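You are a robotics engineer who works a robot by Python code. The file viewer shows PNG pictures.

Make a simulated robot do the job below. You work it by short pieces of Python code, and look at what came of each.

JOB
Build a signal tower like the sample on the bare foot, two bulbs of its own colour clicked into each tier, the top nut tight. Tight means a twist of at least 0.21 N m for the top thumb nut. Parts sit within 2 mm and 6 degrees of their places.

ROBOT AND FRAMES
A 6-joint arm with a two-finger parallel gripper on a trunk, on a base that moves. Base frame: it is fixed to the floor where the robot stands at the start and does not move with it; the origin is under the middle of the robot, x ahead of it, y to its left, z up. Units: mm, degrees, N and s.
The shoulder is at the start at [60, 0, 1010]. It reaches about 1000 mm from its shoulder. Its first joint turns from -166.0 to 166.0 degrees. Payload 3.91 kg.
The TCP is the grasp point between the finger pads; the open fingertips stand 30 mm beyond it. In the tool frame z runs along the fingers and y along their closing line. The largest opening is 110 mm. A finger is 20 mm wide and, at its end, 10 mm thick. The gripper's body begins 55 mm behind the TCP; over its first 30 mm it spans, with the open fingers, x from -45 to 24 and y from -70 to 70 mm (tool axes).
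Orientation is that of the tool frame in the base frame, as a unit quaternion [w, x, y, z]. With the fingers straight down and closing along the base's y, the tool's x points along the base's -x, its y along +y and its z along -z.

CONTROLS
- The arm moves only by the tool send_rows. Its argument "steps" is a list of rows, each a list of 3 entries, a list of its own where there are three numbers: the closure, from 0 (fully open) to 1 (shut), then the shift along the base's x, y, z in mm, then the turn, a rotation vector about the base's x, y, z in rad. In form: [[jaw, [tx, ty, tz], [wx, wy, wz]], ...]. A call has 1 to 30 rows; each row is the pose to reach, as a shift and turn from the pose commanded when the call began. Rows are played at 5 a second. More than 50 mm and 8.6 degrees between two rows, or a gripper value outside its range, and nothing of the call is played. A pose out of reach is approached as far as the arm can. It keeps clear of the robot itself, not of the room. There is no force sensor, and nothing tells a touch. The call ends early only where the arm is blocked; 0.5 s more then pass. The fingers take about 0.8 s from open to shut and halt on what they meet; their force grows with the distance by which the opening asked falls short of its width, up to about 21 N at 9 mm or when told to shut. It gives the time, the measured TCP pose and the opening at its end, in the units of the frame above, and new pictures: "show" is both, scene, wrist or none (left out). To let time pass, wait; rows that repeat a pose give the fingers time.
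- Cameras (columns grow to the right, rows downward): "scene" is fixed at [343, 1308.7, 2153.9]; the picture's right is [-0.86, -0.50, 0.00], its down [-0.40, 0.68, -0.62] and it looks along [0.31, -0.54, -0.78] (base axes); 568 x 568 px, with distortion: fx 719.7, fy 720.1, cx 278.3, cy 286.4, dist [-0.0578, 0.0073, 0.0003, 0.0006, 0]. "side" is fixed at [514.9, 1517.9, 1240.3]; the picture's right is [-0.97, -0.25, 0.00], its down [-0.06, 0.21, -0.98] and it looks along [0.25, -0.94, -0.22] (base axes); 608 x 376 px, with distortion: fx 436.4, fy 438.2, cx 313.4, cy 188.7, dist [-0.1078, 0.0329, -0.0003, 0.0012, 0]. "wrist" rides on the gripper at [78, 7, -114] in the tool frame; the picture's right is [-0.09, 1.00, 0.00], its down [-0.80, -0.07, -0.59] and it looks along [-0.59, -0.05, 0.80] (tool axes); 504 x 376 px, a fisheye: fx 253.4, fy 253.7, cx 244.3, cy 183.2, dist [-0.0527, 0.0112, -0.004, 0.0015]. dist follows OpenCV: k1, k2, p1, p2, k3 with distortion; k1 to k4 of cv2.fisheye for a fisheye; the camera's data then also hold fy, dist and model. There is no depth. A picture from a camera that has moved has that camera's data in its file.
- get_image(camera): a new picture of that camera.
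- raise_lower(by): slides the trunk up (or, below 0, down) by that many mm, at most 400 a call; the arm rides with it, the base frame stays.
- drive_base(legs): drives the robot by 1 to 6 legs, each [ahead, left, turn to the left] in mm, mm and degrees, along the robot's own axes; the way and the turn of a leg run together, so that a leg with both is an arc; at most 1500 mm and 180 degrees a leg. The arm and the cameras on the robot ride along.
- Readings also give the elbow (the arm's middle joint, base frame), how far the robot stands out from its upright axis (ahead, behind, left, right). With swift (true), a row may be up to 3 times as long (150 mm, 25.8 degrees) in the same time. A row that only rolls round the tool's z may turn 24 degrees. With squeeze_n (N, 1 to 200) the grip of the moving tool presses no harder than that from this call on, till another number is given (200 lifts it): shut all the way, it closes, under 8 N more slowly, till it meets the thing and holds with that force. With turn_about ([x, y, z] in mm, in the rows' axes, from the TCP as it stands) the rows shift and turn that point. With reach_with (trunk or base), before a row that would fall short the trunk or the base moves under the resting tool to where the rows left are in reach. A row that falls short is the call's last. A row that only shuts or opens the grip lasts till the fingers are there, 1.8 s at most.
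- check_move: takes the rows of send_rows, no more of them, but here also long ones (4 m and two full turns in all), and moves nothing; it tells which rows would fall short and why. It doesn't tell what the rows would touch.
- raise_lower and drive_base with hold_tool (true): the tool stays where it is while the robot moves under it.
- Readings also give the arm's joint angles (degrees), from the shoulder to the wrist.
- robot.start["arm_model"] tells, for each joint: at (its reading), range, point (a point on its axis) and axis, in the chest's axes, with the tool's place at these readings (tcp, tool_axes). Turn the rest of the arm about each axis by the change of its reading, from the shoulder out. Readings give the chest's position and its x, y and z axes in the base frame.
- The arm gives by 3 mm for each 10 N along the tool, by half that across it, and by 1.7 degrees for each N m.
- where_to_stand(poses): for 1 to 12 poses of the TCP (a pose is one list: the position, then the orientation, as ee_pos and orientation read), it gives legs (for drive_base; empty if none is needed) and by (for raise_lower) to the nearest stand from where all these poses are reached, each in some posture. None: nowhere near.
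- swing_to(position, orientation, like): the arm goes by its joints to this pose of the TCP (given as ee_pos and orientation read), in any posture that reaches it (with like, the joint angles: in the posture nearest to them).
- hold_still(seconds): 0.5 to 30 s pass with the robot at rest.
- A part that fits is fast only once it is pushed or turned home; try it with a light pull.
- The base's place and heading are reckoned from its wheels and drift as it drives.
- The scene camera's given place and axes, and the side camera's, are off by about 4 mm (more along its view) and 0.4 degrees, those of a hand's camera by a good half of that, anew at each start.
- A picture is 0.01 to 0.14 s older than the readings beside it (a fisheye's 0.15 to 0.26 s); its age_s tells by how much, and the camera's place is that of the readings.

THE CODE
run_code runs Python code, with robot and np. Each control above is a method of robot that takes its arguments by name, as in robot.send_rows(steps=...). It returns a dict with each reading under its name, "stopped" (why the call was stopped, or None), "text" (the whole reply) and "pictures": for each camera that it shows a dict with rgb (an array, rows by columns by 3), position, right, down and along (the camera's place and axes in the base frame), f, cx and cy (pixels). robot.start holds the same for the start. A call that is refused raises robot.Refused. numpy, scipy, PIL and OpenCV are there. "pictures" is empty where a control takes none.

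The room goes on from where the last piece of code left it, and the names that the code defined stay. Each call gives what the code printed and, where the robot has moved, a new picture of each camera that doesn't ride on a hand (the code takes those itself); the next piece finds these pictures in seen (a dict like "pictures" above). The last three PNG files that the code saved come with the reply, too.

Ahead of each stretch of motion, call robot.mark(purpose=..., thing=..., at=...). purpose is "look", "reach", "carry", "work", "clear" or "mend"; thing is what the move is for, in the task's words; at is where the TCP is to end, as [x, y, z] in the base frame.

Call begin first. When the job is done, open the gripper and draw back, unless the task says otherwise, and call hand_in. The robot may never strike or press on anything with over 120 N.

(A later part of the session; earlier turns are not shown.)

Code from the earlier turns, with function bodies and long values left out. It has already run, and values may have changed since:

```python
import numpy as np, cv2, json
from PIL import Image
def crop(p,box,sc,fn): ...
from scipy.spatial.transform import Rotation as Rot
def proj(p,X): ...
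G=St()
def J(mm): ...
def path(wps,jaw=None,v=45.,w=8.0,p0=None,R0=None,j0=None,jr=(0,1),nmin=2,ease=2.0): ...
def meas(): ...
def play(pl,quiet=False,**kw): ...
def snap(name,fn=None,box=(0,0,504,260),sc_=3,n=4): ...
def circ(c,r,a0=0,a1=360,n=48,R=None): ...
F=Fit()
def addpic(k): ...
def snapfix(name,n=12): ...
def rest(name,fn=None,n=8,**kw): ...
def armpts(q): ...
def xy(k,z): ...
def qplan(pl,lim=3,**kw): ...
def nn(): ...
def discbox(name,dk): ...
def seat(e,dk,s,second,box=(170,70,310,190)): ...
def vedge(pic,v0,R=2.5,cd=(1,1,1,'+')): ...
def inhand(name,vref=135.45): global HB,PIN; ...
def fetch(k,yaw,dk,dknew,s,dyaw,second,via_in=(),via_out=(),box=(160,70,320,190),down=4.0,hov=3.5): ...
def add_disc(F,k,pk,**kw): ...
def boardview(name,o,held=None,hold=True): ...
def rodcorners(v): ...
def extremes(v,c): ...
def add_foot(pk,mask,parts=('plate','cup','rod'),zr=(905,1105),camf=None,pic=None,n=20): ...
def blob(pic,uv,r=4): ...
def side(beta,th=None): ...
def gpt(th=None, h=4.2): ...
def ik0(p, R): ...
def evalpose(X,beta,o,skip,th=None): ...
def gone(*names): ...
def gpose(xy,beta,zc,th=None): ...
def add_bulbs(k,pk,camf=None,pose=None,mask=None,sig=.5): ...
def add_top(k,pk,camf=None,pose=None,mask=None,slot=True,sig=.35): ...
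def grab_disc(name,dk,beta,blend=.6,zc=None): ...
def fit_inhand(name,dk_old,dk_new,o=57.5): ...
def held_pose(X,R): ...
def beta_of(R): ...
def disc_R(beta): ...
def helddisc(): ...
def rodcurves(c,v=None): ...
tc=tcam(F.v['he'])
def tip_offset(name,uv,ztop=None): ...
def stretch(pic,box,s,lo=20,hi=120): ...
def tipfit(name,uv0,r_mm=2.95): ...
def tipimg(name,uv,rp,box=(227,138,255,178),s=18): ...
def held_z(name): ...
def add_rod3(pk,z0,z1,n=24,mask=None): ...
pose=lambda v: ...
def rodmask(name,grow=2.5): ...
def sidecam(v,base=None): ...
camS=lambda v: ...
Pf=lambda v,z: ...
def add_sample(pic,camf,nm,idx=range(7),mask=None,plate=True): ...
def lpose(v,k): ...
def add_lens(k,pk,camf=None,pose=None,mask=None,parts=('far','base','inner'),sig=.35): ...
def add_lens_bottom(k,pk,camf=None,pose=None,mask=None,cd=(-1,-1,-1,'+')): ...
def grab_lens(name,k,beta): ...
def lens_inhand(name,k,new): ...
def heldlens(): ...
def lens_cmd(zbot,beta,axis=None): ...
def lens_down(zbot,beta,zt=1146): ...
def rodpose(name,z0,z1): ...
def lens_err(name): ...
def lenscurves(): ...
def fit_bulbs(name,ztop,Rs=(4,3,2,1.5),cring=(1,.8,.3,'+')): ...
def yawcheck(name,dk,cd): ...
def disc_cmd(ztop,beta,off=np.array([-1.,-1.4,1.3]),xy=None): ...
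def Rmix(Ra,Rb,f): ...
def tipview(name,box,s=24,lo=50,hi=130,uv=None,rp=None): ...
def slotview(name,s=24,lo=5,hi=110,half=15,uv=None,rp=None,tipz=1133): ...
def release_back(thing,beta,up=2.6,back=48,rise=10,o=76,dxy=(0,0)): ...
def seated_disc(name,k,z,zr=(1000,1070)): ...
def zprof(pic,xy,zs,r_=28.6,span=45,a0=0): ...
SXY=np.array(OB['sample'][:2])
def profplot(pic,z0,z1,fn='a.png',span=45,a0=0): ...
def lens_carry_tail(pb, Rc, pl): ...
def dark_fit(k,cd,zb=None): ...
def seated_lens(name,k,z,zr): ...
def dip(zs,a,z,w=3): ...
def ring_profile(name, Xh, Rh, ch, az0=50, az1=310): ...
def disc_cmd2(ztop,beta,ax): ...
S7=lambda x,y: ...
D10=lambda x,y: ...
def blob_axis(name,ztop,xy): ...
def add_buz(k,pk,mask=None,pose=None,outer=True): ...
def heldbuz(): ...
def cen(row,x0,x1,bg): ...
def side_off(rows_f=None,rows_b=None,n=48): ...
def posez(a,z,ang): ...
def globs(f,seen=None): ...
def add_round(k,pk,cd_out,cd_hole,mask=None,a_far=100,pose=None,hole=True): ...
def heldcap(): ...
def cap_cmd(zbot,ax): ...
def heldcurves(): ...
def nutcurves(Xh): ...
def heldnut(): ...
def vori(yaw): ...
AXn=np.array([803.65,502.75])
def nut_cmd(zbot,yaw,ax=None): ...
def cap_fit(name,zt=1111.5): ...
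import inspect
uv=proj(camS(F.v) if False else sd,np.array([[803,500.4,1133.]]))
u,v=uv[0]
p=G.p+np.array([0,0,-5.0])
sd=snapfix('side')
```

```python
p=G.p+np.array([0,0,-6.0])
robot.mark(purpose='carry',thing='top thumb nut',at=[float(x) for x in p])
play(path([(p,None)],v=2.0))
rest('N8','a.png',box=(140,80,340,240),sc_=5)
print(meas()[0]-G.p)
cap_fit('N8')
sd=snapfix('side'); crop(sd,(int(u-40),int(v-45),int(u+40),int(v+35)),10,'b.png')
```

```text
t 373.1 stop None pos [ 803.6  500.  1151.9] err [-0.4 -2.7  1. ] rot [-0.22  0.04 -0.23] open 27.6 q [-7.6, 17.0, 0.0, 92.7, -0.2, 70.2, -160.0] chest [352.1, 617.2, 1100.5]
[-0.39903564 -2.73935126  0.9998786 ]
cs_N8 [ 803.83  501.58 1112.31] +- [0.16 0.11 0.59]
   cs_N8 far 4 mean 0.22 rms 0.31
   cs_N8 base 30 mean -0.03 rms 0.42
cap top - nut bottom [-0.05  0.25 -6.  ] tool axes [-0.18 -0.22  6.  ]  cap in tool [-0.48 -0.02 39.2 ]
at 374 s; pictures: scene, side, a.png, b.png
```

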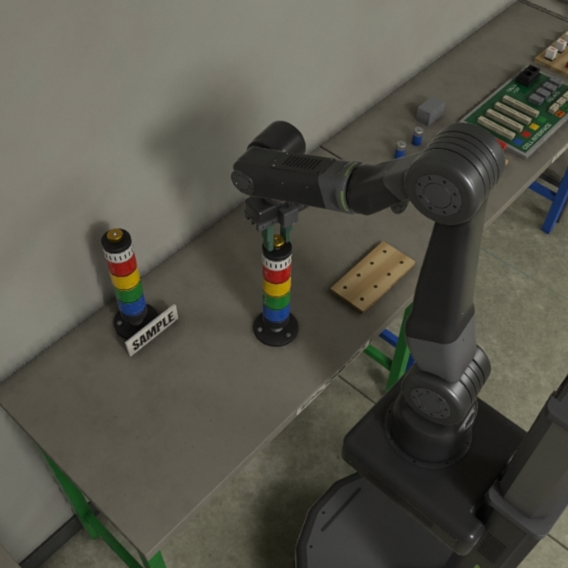

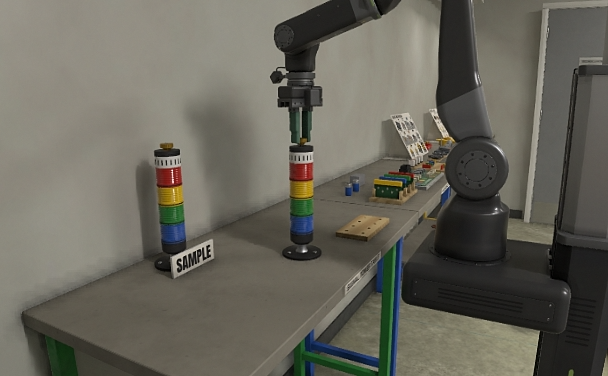

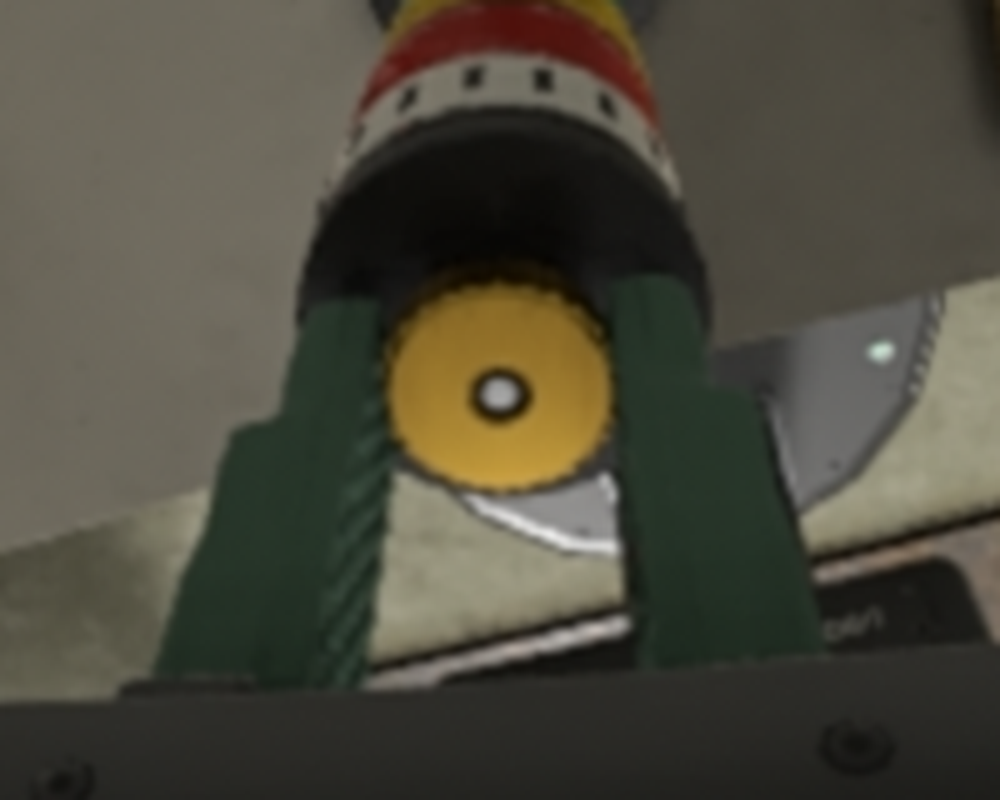

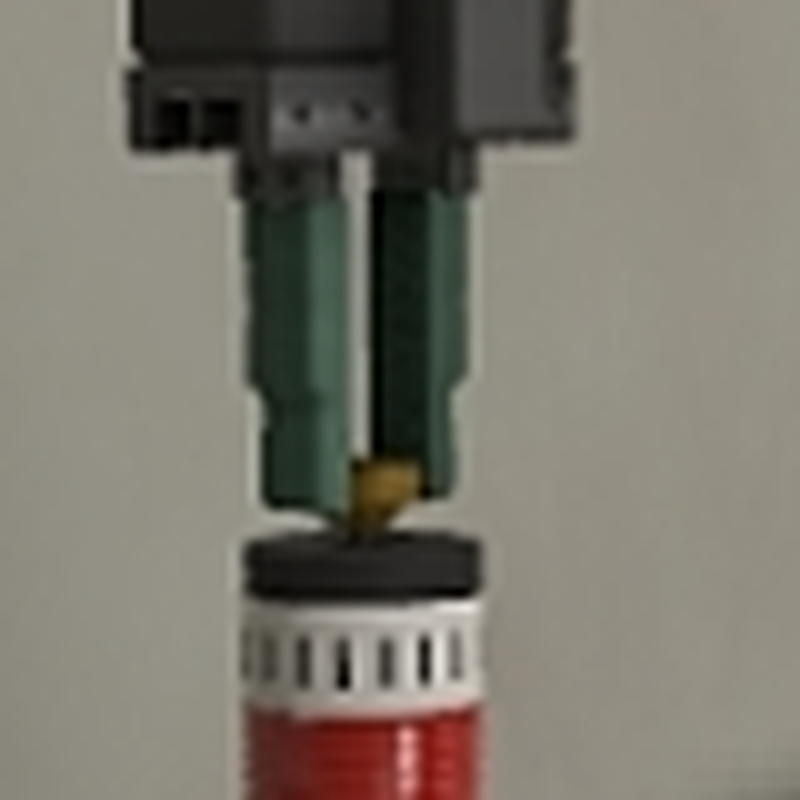

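```python
p=G.p+np.array([0,0,-5.0])
robot.mark(purpose='carry',thing='top thumb nut',at=[float(x) for x in p])
play(path([(p,None)],v=2.0))
rest('N9','a.png',box=(140,80,340,240),sc_=5)
print(G.p,meas()[0]-G.p)
cap_fit('N9')
sd=snapfix('side'); crop(sd,(int(u-40),int(v-45),int(u+40),int(v+35)),10,'b.png')
```

```text
t 374.6 stop None pos [ 803.6  500.  1151.9] err [-0.4 -2.7  6. ] rot [-0.39 -0.16 -0.23] open 27.3 q [-7.6, 17.1, 0.0, 92.7, -0.2, 70.1, -160.0] chest [351.5, 617.7, 1100.7]
[ 803.99903564  502.73935126 1145.9001214 ] [-0.49903564 -2.73935126  5.9998786 ]
cs_N9 [ 803.72  501.71 1111.81] +- [0.16 0.11 0.63]
   cs_N9 far 4 mean 0.40 rms 0.54
   cs_N9 base 30 mean -0.04 rms 0.38
cap top - nut bottom [-0.13  0.4  -6.47] tool axes [-0.32 -0.33  6.47]  cap in tool [-0.62 -0.13 39.67]
at 375 s; pictures: scene, side, a.png, b.png
```

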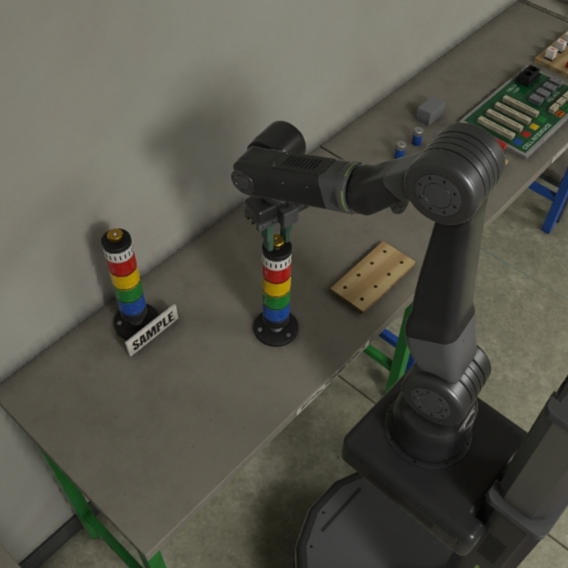

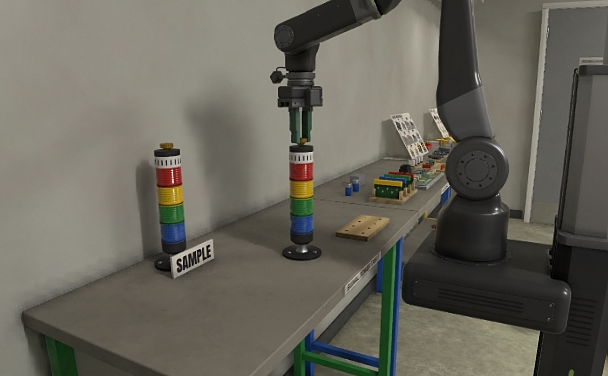

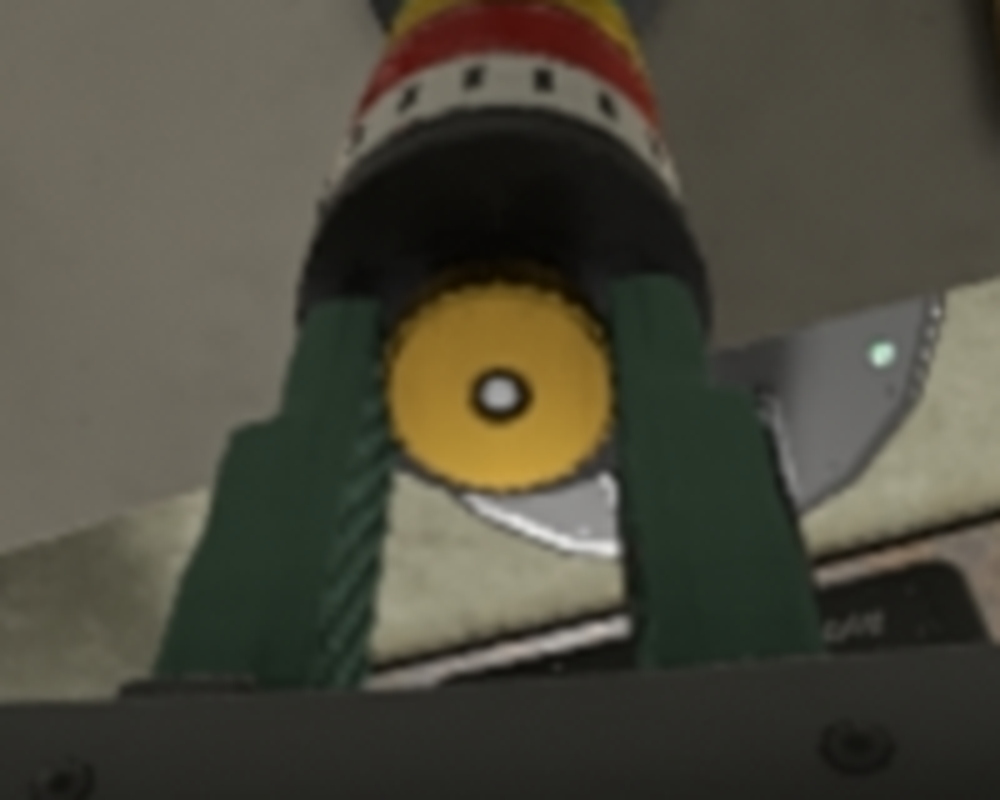

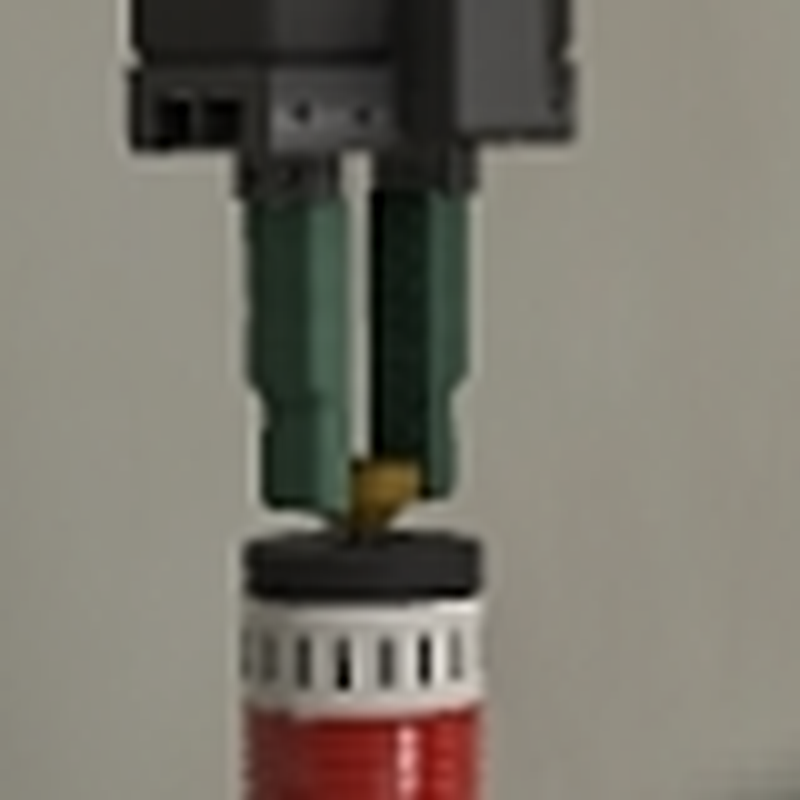

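```python
def rollrows(ang,dp,jaw,step=22.,ease=2.0,dpf=None,jawf=None):
    """roll by ang deg about the tool's z (positive = clockwise from above), shifting by dp"""
    n=max(2,int(np.ceil(abs(ang)/step)))
    while True:
        k=np.arange(n)+.5; vel=np.minimum(1,np.minimum(k,n-k)/ease+0.05); c=np.cumsum(vel)/vel.sum()
        if np.diff(np.r_[0,c]).max()*abs(ang)<=step: break
        n+=1
    ax=G.R[:,2]; rows=[]
    for i,f in enumerate(c):
        d=np.array(dp,float)*f if dpf is None else dpf(f,i)
        rows.append([float(jaw if jawf is None else jawf(f,i,n)),[float(x) for x in d],[float(x) for x in ax*np.radians(ang*f)]])
    return rows
def playrows(rows,**kw):
    r=robot.send_rows(steps=rows,**kw); G.r=r
    G.jaw=rows[-1][0]; G.p=G.p+np.array(rows[-1][1]); G.R=Rot.from_rotvec(rows[-1][2]).as_matrix()@G.R
    mp,mR=meas(); G.log.append((G.p.copy(),G.R.copy(),r))
    print('t',r['t'],'stop',r['stopped'],'pos',mp,'err',(mp-G.p).round(1),'rot',np.degrees(Rot.from_matrix(mR@G.R.T).as_rotvec()).round(2),'open',r['opening'],'q',r['joint angles'])
    if r['stopped']: print(r['text']); raise RuntimeError('stopped')
    return r
pe=np.array([AXn[0],AXn[1],1147.8]); dp=pe-G.p
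rows=rollrows(325,dp,1.0,dpf=lambda f,i:np.r_[dp[:2]*min(1,(i+1)/4),min(1,(i+1)/2)*(dp[2]+1.0)-1.0*f])
print(len(rows)); print(robot.check_move(steps=rows)['text'])
for r_ in rows: print(np.round(r_[1],2),np.degrees(r_[2]).round(1))
```

```text
17
every row is in reach
[-0.09  0.    1.43] [ 0.   0.  -6.4]
[-0.17  0.01  2.83] [  0.    0.  -23.5]
[-0.26  0.01  2.76] [  0.    0.1 -44.9]
[-0.35  0.01  2.7 ] [  0.    0.1 -66.3]
[-0.35  0.01  2.63] [  0.    0.2 -87.7]
[-0.35  0.01  2.56] [   0.     0.2 -109. ]
[-0.35  0.01  2.5 ] [   0.     0.3 -130.4]
[-0.35  0.01  2.43] [   0.     0.3 -151.8]
[-0.35  0.01  2.37] [   0.     0.3 -173.2]
[-0.35  0.01  2.3 ] [   0.     0.4 -194.6]
[-0.35  0.01  2.24] [   0.     0.4 -216. ]
[-0.35  0.01  2.17] [   0.1    0.5 -237.3]
[-0.35  0.01  2.1 ] [   0.1    0.5 -258.7]
[-0.35  0.01  2.04] [   0.1    0.6 -280.1]
[-0.35  0.01  1.97] [   0.1    0.6 -301.5]
[-0.35  0.01  1.92] [   0.1    0.6 -318.6]
[-0.35  0.01  1.9 ] [   0.1    0.6 -325. ]
at 375 s; pictures: scene, side
```

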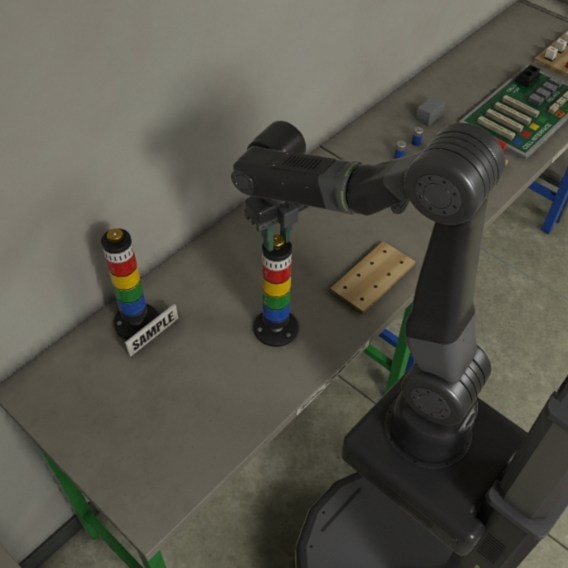

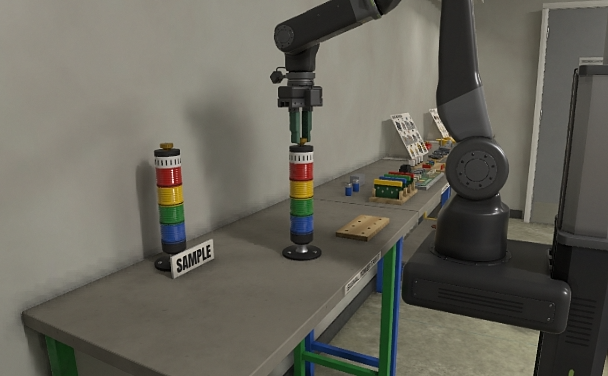

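```python
robot.mark(purpose='work',thing='top thumb nut',at=[float(x) for x in pe])
playrows(rows)
rest('N10','a.png',box=(140,80,340,240),sc_=5)
print(G.p,meas()[0]-G.p)
cap_fit('N10')
sd=snapfix('side'); crop(sd,(int(u-40),int(v-45),int(u+40),int(v+35)),10,'b.png')
```

```text
t 378.8 stop None pos [ 803.3  501.9 1150.5] err [-0.4 -0.9  2.7] rot [-0.23  0.    0.16] open 27.3 q [-7.5, 17.2, 0.0, 92.7, -0.1, 70.1, 164.6]
[ 803.65  502.75 1147.8 ] [-0.35 -0.85  2.7 ]
cs_N10 [ 803.77  502.02 1110.98] +- [0.16 0.07 0.53]
   cs_N10 far 5 mean 0.09 rms 0.26
   cs_N10 base 30 mean -0.01 rms 0.43
cap top - nut bottom [-0.58  0.52 -6.29] tool axes [-0.48 -0.62  6.29]  cap in tool [-0.78 -0.42 39.49]
at 379 s; pictures: scene, side, a.png, b.png
```

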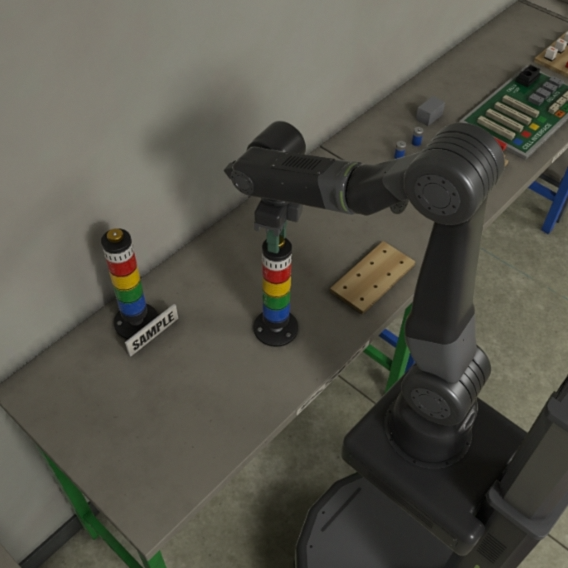

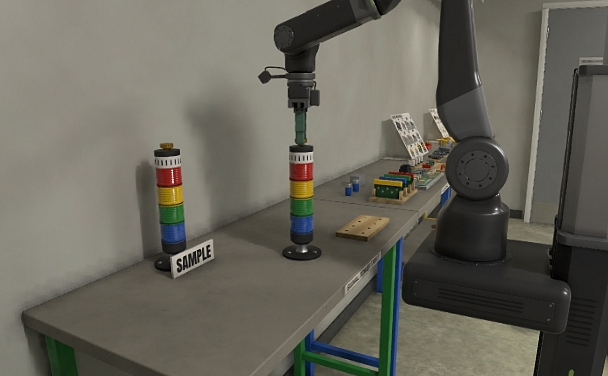

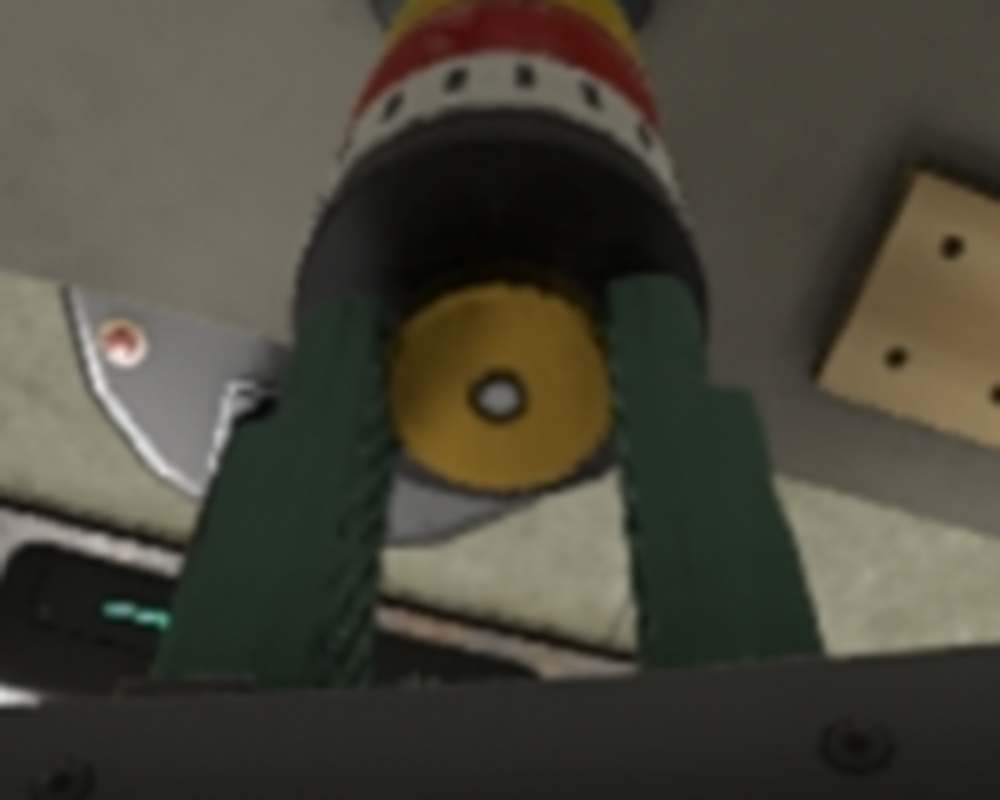

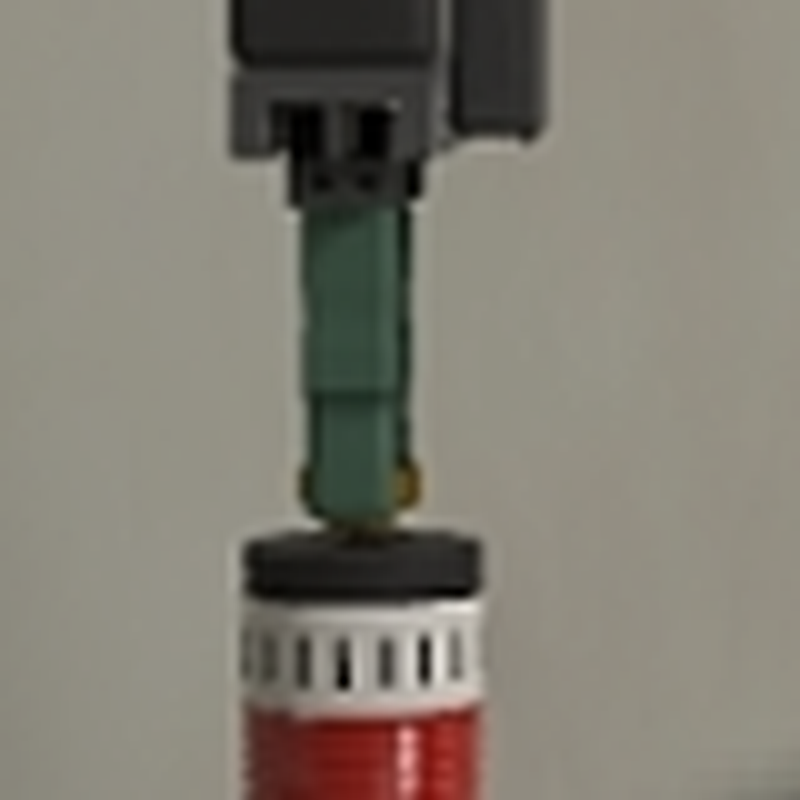

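```python
JO=J(40)
def back(ang,dz=0.):
    pe_=np.array([AXn[0],AXn[1],G.p[2]+dz]); dp=pe_-G.p
    rows=[[JO,[0,0,0],[0,0,0]]]+rollrows(-ang,dp,JO,step=23.5,ease=1.5)
    rows.append([1.0,rows[-1][1],rows[-1][2]])
    robot.mark(purpose='work',thing='top thumb nut',at=[float(x) for x in pe_])
    return playrows(rows)
def fwd(ang,dz,step=23.5,**kw):
    pe_=np.array([AXn[0],AXn[1],G.p[2]+dz]); dp=pe_-G.p
    robot.mark(purpose='work',thing='top thumb nut',at=[float(x) for x in pe_])
    return playrows(rollrows(ang,dp,1.0,step=step,ease=1.5),**kw)
back(330,0.7)
snap('N11a',n=1)
fwd(330,-1.0)
rest('N11','a.png',box=(140,80,340,240),sc_=5)
print(G.p,meas()[0]-G.p)
cap_fit('N11')
sd=snapfix('side'); crop(sd,(int(u-40),int(v-45),int(u+40),int(v+35)),10,'b.png')
```

```text
t 384.3 stop None pos [ 803.   501.9 1150.1] err [-0.6 -0.9  1.6] rot [0.02 0.11 0.25] open 27.3 q [-7.4, 17.2, 0.0, 92.7, 0.1, 70.2, -165.6]
t 387.9 stop None pos [ 804.5  503.1 1149.4] err [0.9 0.4 1.9] rot [-0.22 -0.11 -0.07] open 27.3 q [-7.4, 17.3, 0.0, 92.8, -0.1, 69.9, 164.7]
[ 803.65  502.75 1147.5 ] [0.85 0.35 1.9 ]
cs_N11 [ 803.67  503.65 1111.98] +- [0.15 0.07 0.51]
   cs_N11 far 6 mean 0.35 rms 0.54
   cs_N11 base 30 mean -0.03 rms 0.41
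cap top - nut bottom [-0.13  0.63 -4.66] tool axes [-0.02 -0.66  4.65]  cap in tool [-0.32 -0.46 37.85]
at 388 s; pictures: scene, side, a.png, b.png
```

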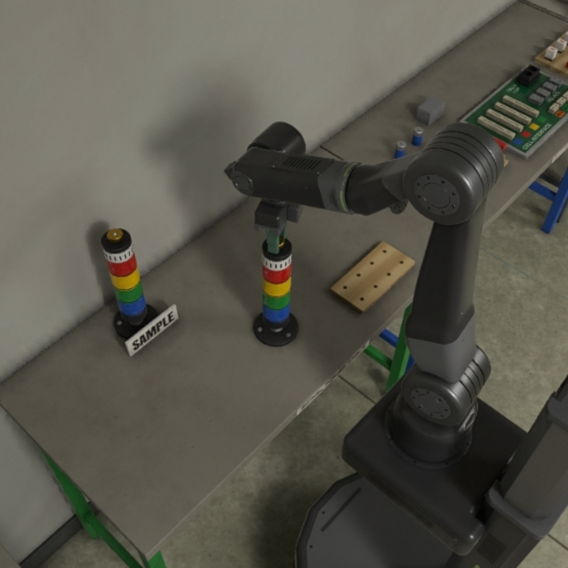

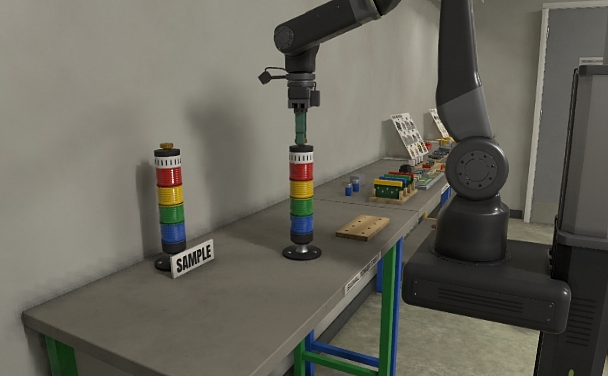

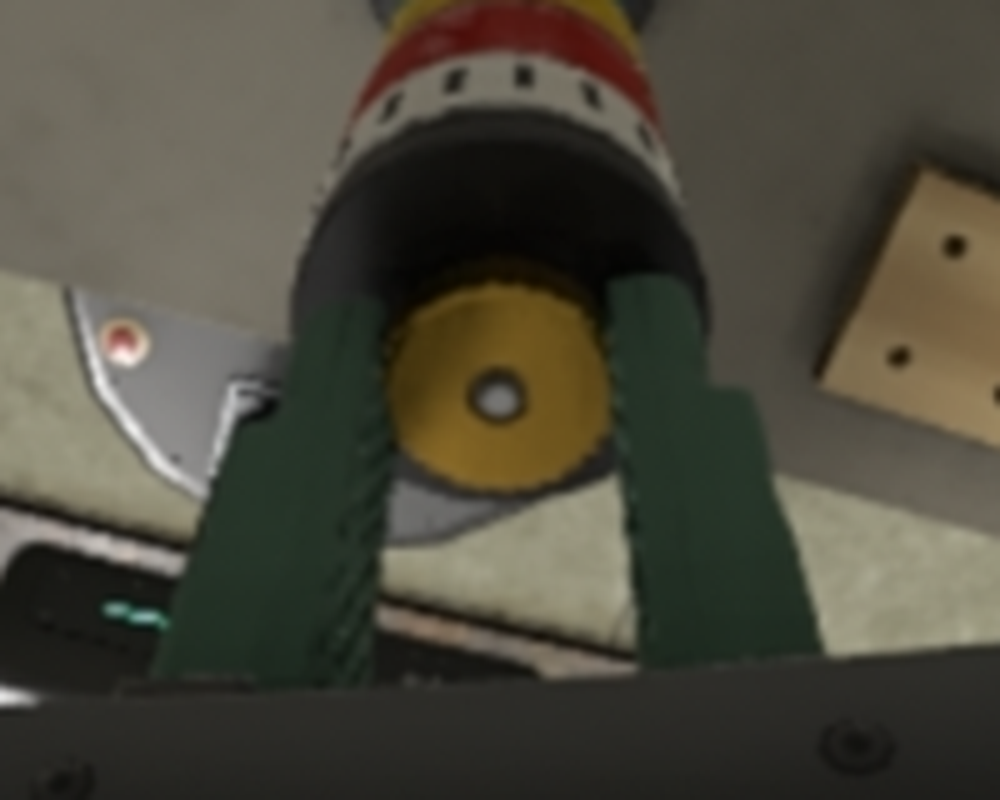

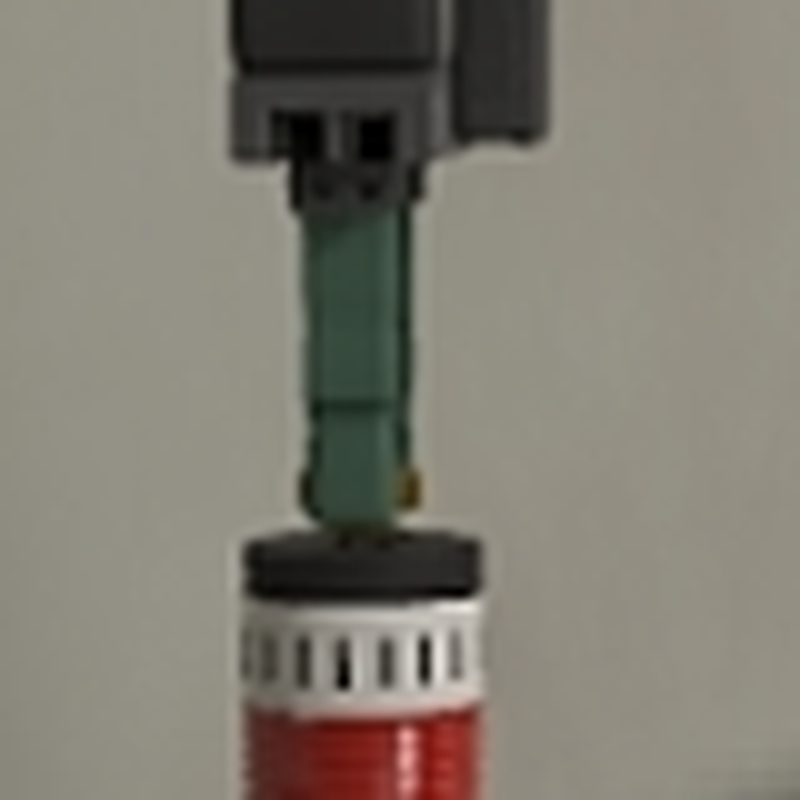

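```python
from scipy.optimize import least_squares
from scipy.ndimage import map_coordinates, gaussian_filter
def tipc(name):
    im=G.pics[name]['f32']; b=im[150:172,231:249,2].copy()
    b=np.clip(b-0.5*b.max(),0,None); yy,xx=np.mgrid[150:172,231:249]
    return np.array([(b*xx).sum(),(b*yy).sum()])/b.sum()
def nutc(name):
    im=G.pics[name]['f32']; s=(im[...,0]-im[...,2])
    c=np.array([239.6,157.5]); pts=[]
    for a in np.radians(np.r_[np.arange(-135,-44,6),np.arange(45,136,6)]):
        r_=np.arange(14,27,.1); d=np.array([np.cos(a),np.sin(a)]); P_=c+r_[:,None]*d
        f=map_coordinates(gaussian_filter(s,.6),[P_[:,1],P_[:,0]],order=3); g=-np.gradient(f); i=g.argmax(); pts.append(P_[i])
    pts=np.array(pts)
    def res(x):
        C=proj(tc,circ([x[0],x[1],x[2]],14.5,0,360,720)); 
        d=np.linalg.norm(pts[:,None]-C[None],axis=2); i=d.argmin(1); n=C[i]-C.mean(0); n/=np.linalg.norm(n,axis=1)[:,None]
        return np.r_[((pts-C[i])*n).sum(1),(x[0]+.3)*3,(x[1]-.2)*1]
    s_=least_squares(res,[-.3,.2,18.],diff_step=None,x_scale=1,loss='soft_l1',f_scale=.4,method='trf',jac='3-point')
    return s_.x,pts.mean(0)
for n_ in ['N8','N9','N10','N11']:
    t_=tipc(n_); x,pm=nutc(n_); 
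    print(n_,t_.round(2),pm.round(2),(t_-pm).round(2),x.round(2))
print(proj(tc,np.array([[-.3,.2,z] for z in (18.2,17.2,12.)])))
```

```text
N8 [239.49 158.33] [239.65 157.  ] [-0.16  1.33] [ 0.88  0.33 18.37]
N9 [239.47 158.33] [239.65 157.01] [-0.18  1.32] [ 0.81  0.31 18.48]
N10 [239.38 159.11] [239.58 156.94] [-0.19  2.17] [ 1.01  0.11 18.26]
N11 [239.32 159.66] [239.58 156.91] [-0.26  2.75] [ 1.45  0.17 17.55]
[[239.81593542 159.66126237]
 [239.79240551 160.50008034]
 [239.66647116 165.01614912]]
at 388 s; pictures: none, as the robot has not moved
```

```python
def tipc(name):
    im=G.pics[name]['f32']; b=im[150:176,231:249,2].copy()
    b=np.clip(b-0.5*b.max(),0,None); yy,xx=np.mgrid[150:176,231:249]
    return np.array([(b*xx).sum(),(b*yy).sum()])/b.sum()
for i in (12,13,14):
    back(330,0.05)
    fwd(330,-0.95)
    n_='N%d'%i; snap(n_,'a.png',box=(140,80,340,240),sc_=5,n=3); addpic(n_)
    t_=tipc(n_); x,pm=nutc(n_); print(n_,t_.round(2),pm.round(2),(t_-pm).round(2),x.round(2))
snap('N14','a.png',box=(140,80,340,240),sc_=5,n=8)
cap_fit('N14')
sd=snapfix('side'); crop(sd,(int(u-40),int(v-45),int(u+40),int(v+35)),10,'b.png')
```

```text
t 393.4 stop None pos [ 805.   503.  1148.9] err [1.4 0.2 1.4] rot [ 0.08  0.44 -0.08] open 27.3 q [-7.4, 17.5, 0.0, 92.6, 0.1, 70.3, -165.6]
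t 397.0 stop None pos [ 804.4  501.5 1147.5] err [ 0.8 -1.2  0.9] rot [-0.12  0.13  0.05] open 27.3 q [-7.4, 17.4, 0.0, 92.8, 0.0, 69.9, 164.7]
N12 [239.25 161.35] [239.56 157.76] [-0.3   3.59] [ 0.72  0.03 17.59]
t 401.7 stop None pos [ 803.3  501.  1148.9] err [-0.4 -1.8  2.3] rot [ 0.23 -0.05  0.25] open 27.3 q [-7.3, 17.3, 0.0, 93.0, 0.3, 69.6, -165.9]
t 405.3 stop None pos [ 802.8  500.9 1146.9] err [-0.9 -1.9  1.2] rot [-0.12  0.13  0.05] open 27.3 q [-7.5, 17.4, 0.0, 93.1, -0.1, 69.6, 164.7]
N13 [239.15 161.4 ] [239.57 157.24] [-0.43  4.17] [ 1.37  0.12 17.23]
t 410.2 stop None pos [ 804.3  502.6 1147.6] err [ 0.6 -0.1  1.9] rot [-0.11  0.01 -0.09] open 27.3 q [-7.5, 17.4, 0.0, 92.9, 0.0, 69.8, -165.4]
t 413.9 stop None pos [ 804.   502.7 1146.6] err [ 0.4 -0.1  1.8] rot [-0.13  0.24  0.05] open 28.0 q [-7.5, 17.6, 0.0, 93.0, 0.0, 69.6, 164.5]
N14 [239.03 161.68] [239.52 157.12] [-0.49  4.55] [ 1.65 -0.02 16.93]
cs_N14 [ 804.53  502.71 1113.92] +- [0.1  0.07 0.2 ]
   cs_N14 far 18 mean 0.16 rms 0.42
   cs_N14 base 30 mean 0.12 rms 0.58
cap top - nut bottom [0.81 0.71 0.96] tool axes [ 0.91 -0.56 -0.96]  cap in tool [ 0.61 -0.36 32.24]
at 414 s; pictures: scene, side, a.png, b.png
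```

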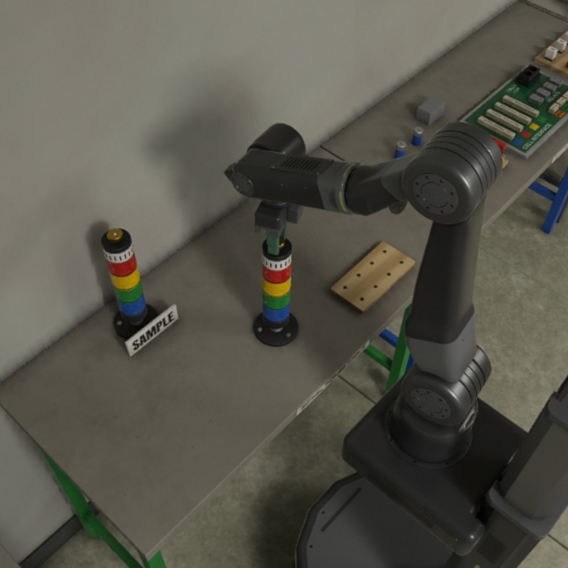

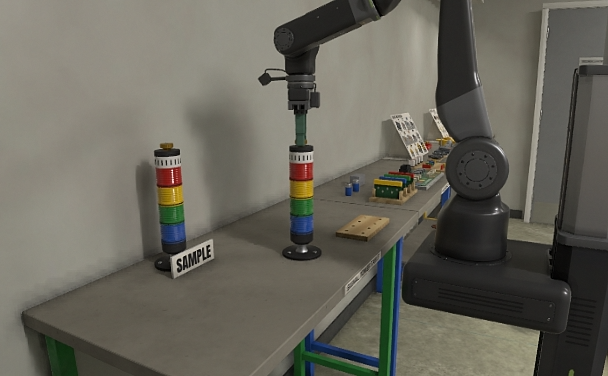

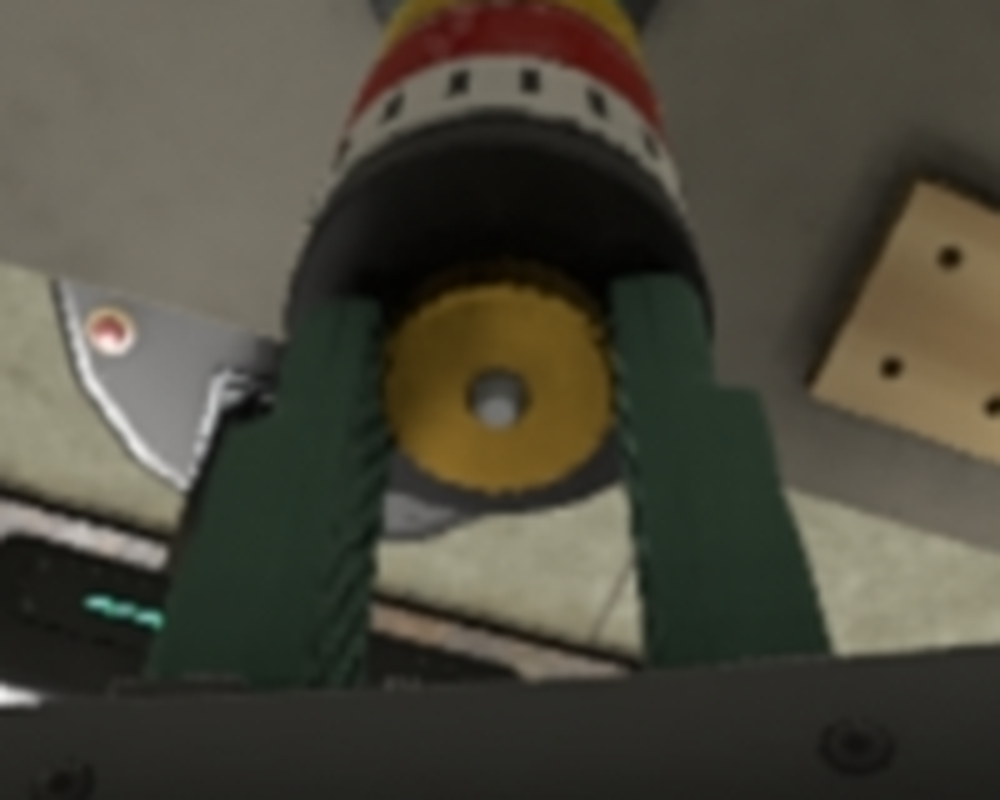

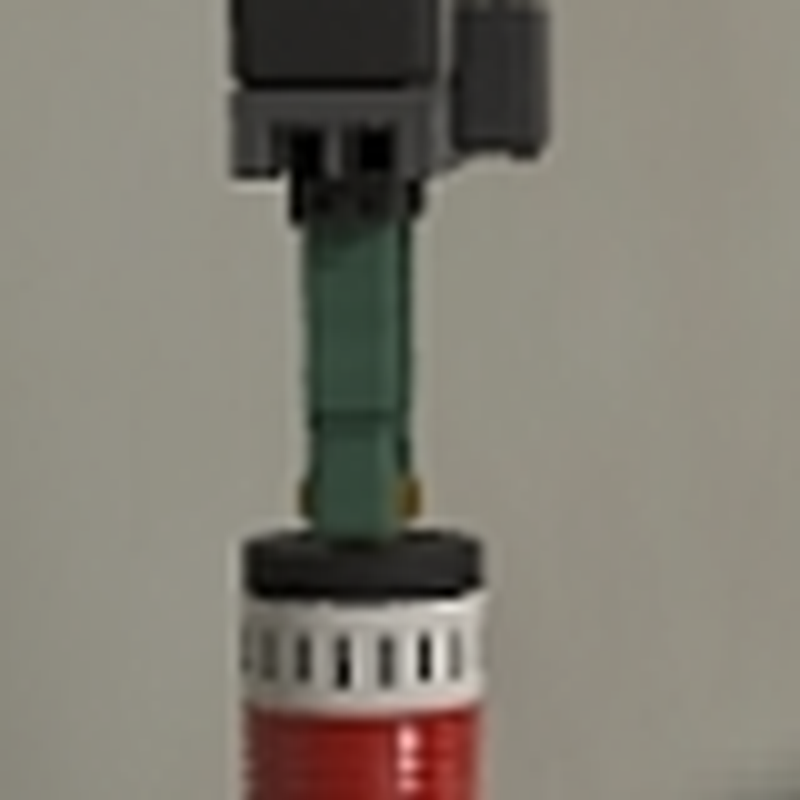

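```python
rest('N15','a.png',box=(140,80,340,240),sc_=5,n=10)
print(G.r['opening'],G.r['joint angles'],meas()[0]-G.p)
t_=tipc('N15'); x,pm=nutc('N15'); print(t_.round(2),pm.round(2),(t_-pm).round(2),x.round(2))
cap_fit('N15')
sd=snapfix('side',24)
c=camS(F.v)
us=proj(c,np.array([[SXY[0],SXY[1],1120.],[*F.v['foot'],1120.]])); print(us)
ims=[]
for (uu,vv) in us:
    ims.append(np.array(Image.fromarray(sd['rgb']).crop((int(uu-22),int(vv-22),int(uu+22),int(vv+22))).resize((704,704),Image.LANCZOS)))
Image.fromarray(np.hstack(ims)).save('b.png')
print([k for k in G.pics])
```

```text
27.9 [-7.5, 17.5, 0.0, 93.0, 0.0, 69.5, 164.5] [ 0.35 -0.05  1.8 ]
[239.19 161.95] [239.54 157.5 ] [-0.35  4.45] [ 1.48  0.05 16.66]
cs_N15 [ 804.16  502.63 1113.81] +- [0.1  0.07 0.2 ]
   cs_N15 far 18 mean 0.02 rms 0.37
   cs_N15 base 30 mean -0.01 rms 0.41
cap top - nut bottom [0.43 0.6  0.84] tool axes [ 0.52 -0.51 -0.84]  cap in tool [ 0.22 -0.31 32.36]
[[164.79494339 146.6183544 ]
 [300.73240167 142.55084711]]
['start', 'rod1', 'b1a', 'b1b', 'b1c', 'bd1', 'tmp', 'bd1h', 'bd2', 'bd3', 'bd4', 'bd5', 'bd6', 'bd7', 'b2h', 'b2g', 'bd8', 'bd9', 'bd10', 'bd11', 'bd12', 'bd13', 'g1h', 'g1g', 'gd1', 'v1', 'v2', 'v3', 'g2h', 'g2g', 'v4', 'v5', 'v6', 'v7', 'v8', 'y2h', 'y2g', 'v9', 'v10', 'v11', 'v12', 'v13', 'y1h', 'y1g', 'v14', 'v15', 'v16', 'v17', 'v18', 'r2h', 'r2g', 'v19', 'v20', 'v21', 'v22', 'v23', 'r1h', 'r1g', 'v24', 'v25', 'v26', 'v27', 'v28', 'B1', 'B2', 'B3', 'B4', 'B5', 'B6', 'B7', 'B8', 'B9', 'B10', 'B11', 'B12', 'L1', 'L2', 'L3', 'L4', 'L5', 'L5b', 'L6', 'Gh', 'Gg', 'G3', 'G4', 'G5', 'G6', 'G7', 'G8', 'G9', 'GLh', 'GLg', 'GL1', 'GL2', 'GL3', 'Yh', 'Yg', 'Y4', 'Y5', 'Y7', 'Y8', 'YLh', 'YLg', 'YL1', 'YL2', 'YL3', 'Rh', 'Rg', 'R4', 'R5', 'R7', 'R8', 'RLh', 'RLg', 'RL1', 'RL2', 'RL3', 'RL4',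 'Zh', 'Zg', 'Z4', 'Z5', 'Z6', 'Z7', 'Z7b', 'Z8', 'Z9', 'Ch', 'Cg', 'C5', 'C6', 'C7', 'Nh', 'Ng0', 'Ng', 'N4', 'N5', 'N6', 'N7', 'N8', 'N9', 'N10', 'N11a', 'N11', 'N12', 'N13', 'N14', 'N15']
at 414 s; pictures: scene, side, a.png, b.png
```

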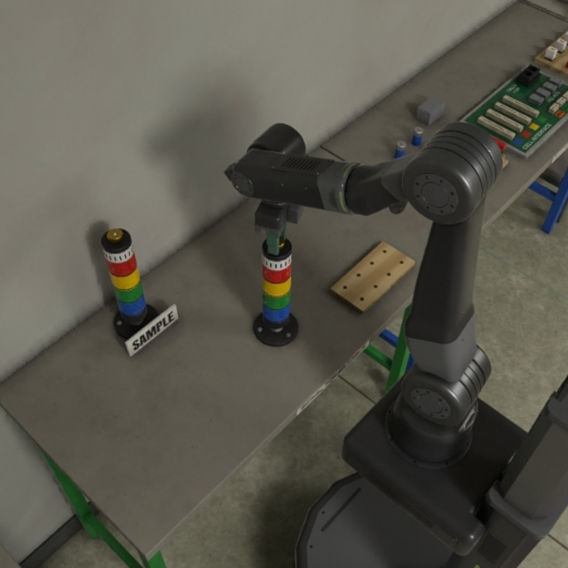

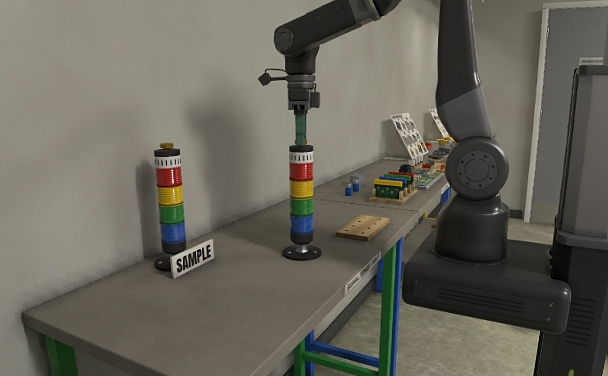

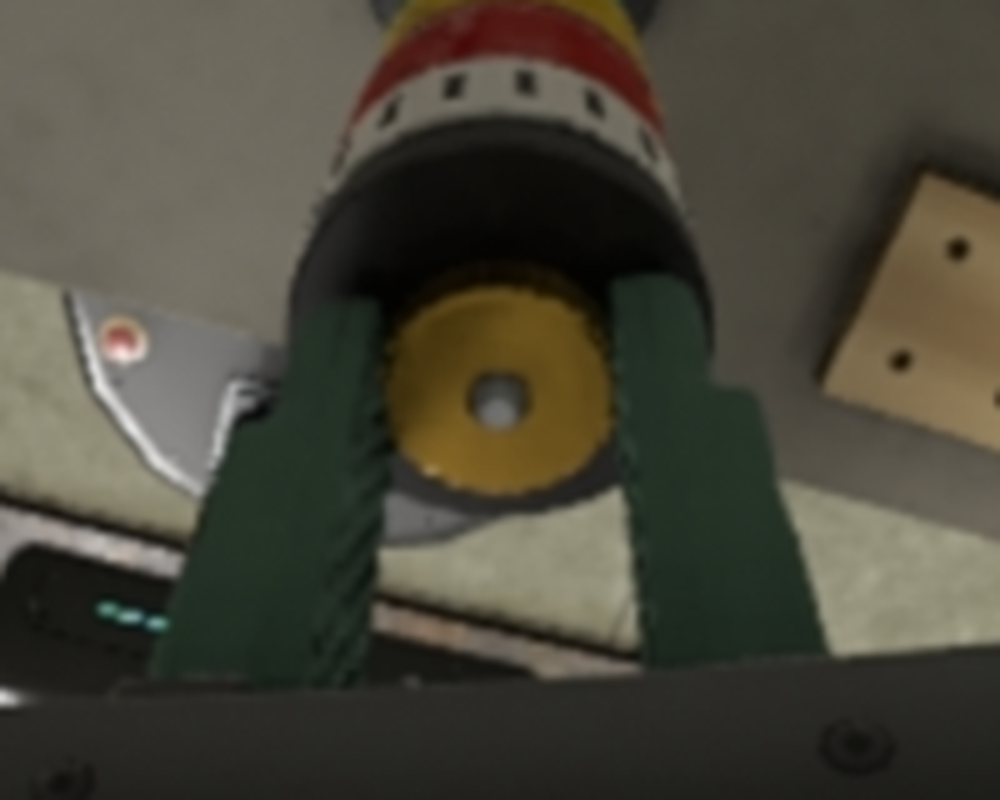

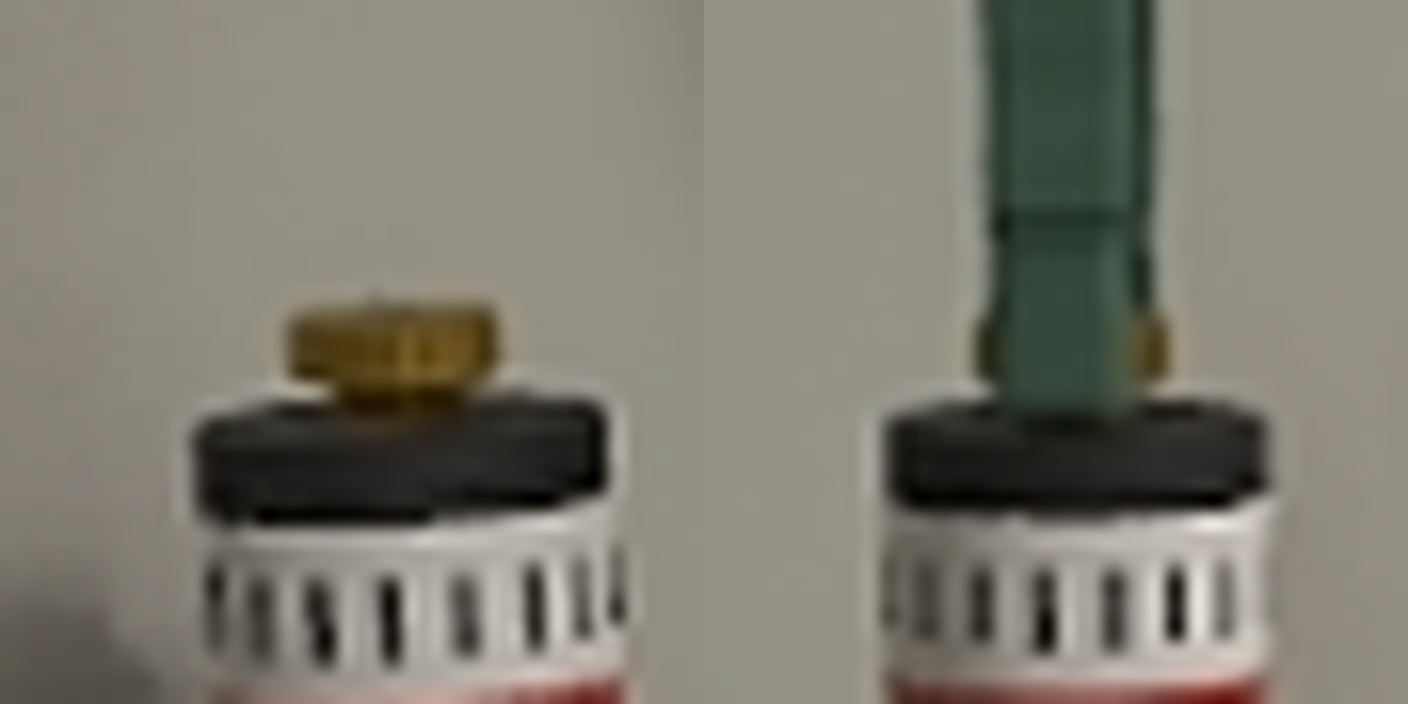

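```python
print({k:np.round(v,1) for k,v in F.v.items() if not k.startswith(('d_','cs_')) and np.size(v)<=3 and len(k)<6})
crop(G.pics['N15'],(0,0,504,376),2.5,'a.png')
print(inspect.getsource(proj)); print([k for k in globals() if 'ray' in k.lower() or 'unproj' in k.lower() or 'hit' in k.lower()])
```

```text
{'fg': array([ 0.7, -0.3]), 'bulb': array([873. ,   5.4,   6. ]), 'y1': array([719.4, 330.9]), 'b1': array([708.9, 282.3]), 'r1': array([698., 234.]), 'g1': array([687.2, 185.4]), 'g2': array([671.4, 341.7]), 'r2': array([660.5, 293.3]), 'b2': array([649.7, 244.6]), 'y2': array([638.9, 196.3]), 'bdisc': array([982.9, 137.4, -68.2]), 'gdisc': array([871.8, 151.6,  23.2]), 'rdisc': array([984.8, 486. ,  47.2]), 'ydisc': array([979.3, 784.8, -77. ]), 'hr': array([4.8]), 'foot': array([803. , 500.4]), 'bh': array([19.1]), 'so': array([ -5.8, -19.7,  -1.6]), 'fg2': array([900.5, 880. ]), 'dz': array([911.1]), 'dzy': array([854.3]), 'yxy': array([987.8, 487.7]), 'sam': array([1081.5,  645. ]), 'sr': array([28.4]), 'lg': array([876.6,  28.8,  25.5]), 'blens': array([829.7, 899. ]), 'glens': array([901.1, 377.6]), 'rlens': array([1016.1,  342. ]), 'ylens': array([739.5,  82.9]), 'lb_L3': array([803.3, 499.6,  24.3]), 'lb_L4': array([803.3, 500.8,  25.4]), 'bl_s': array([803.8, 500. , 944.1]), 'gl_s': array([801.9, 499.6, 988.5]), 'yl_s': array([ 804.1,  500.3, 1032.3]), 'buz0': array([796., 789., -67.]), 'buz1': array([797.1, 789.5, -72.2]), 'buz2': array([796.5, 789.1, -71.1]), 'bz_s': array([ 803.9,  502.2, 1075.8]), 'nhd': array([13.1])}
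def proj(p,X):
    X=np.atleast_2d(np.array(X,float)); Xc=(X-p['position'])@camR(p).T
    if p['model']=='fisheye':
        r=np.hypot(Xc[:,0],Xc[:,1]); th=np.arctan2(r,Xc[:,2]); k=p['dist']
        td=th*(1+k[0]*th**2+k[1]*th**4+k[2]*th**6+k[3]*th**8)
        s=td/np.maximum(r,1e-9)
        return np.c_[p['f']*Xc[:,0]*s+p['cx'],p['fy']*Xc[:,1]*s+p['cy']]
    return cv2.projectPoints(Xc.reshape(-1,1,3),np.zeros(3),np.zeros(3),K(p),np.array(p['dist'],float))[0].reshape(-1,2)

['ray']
at 414 s; pictures: a.png
```

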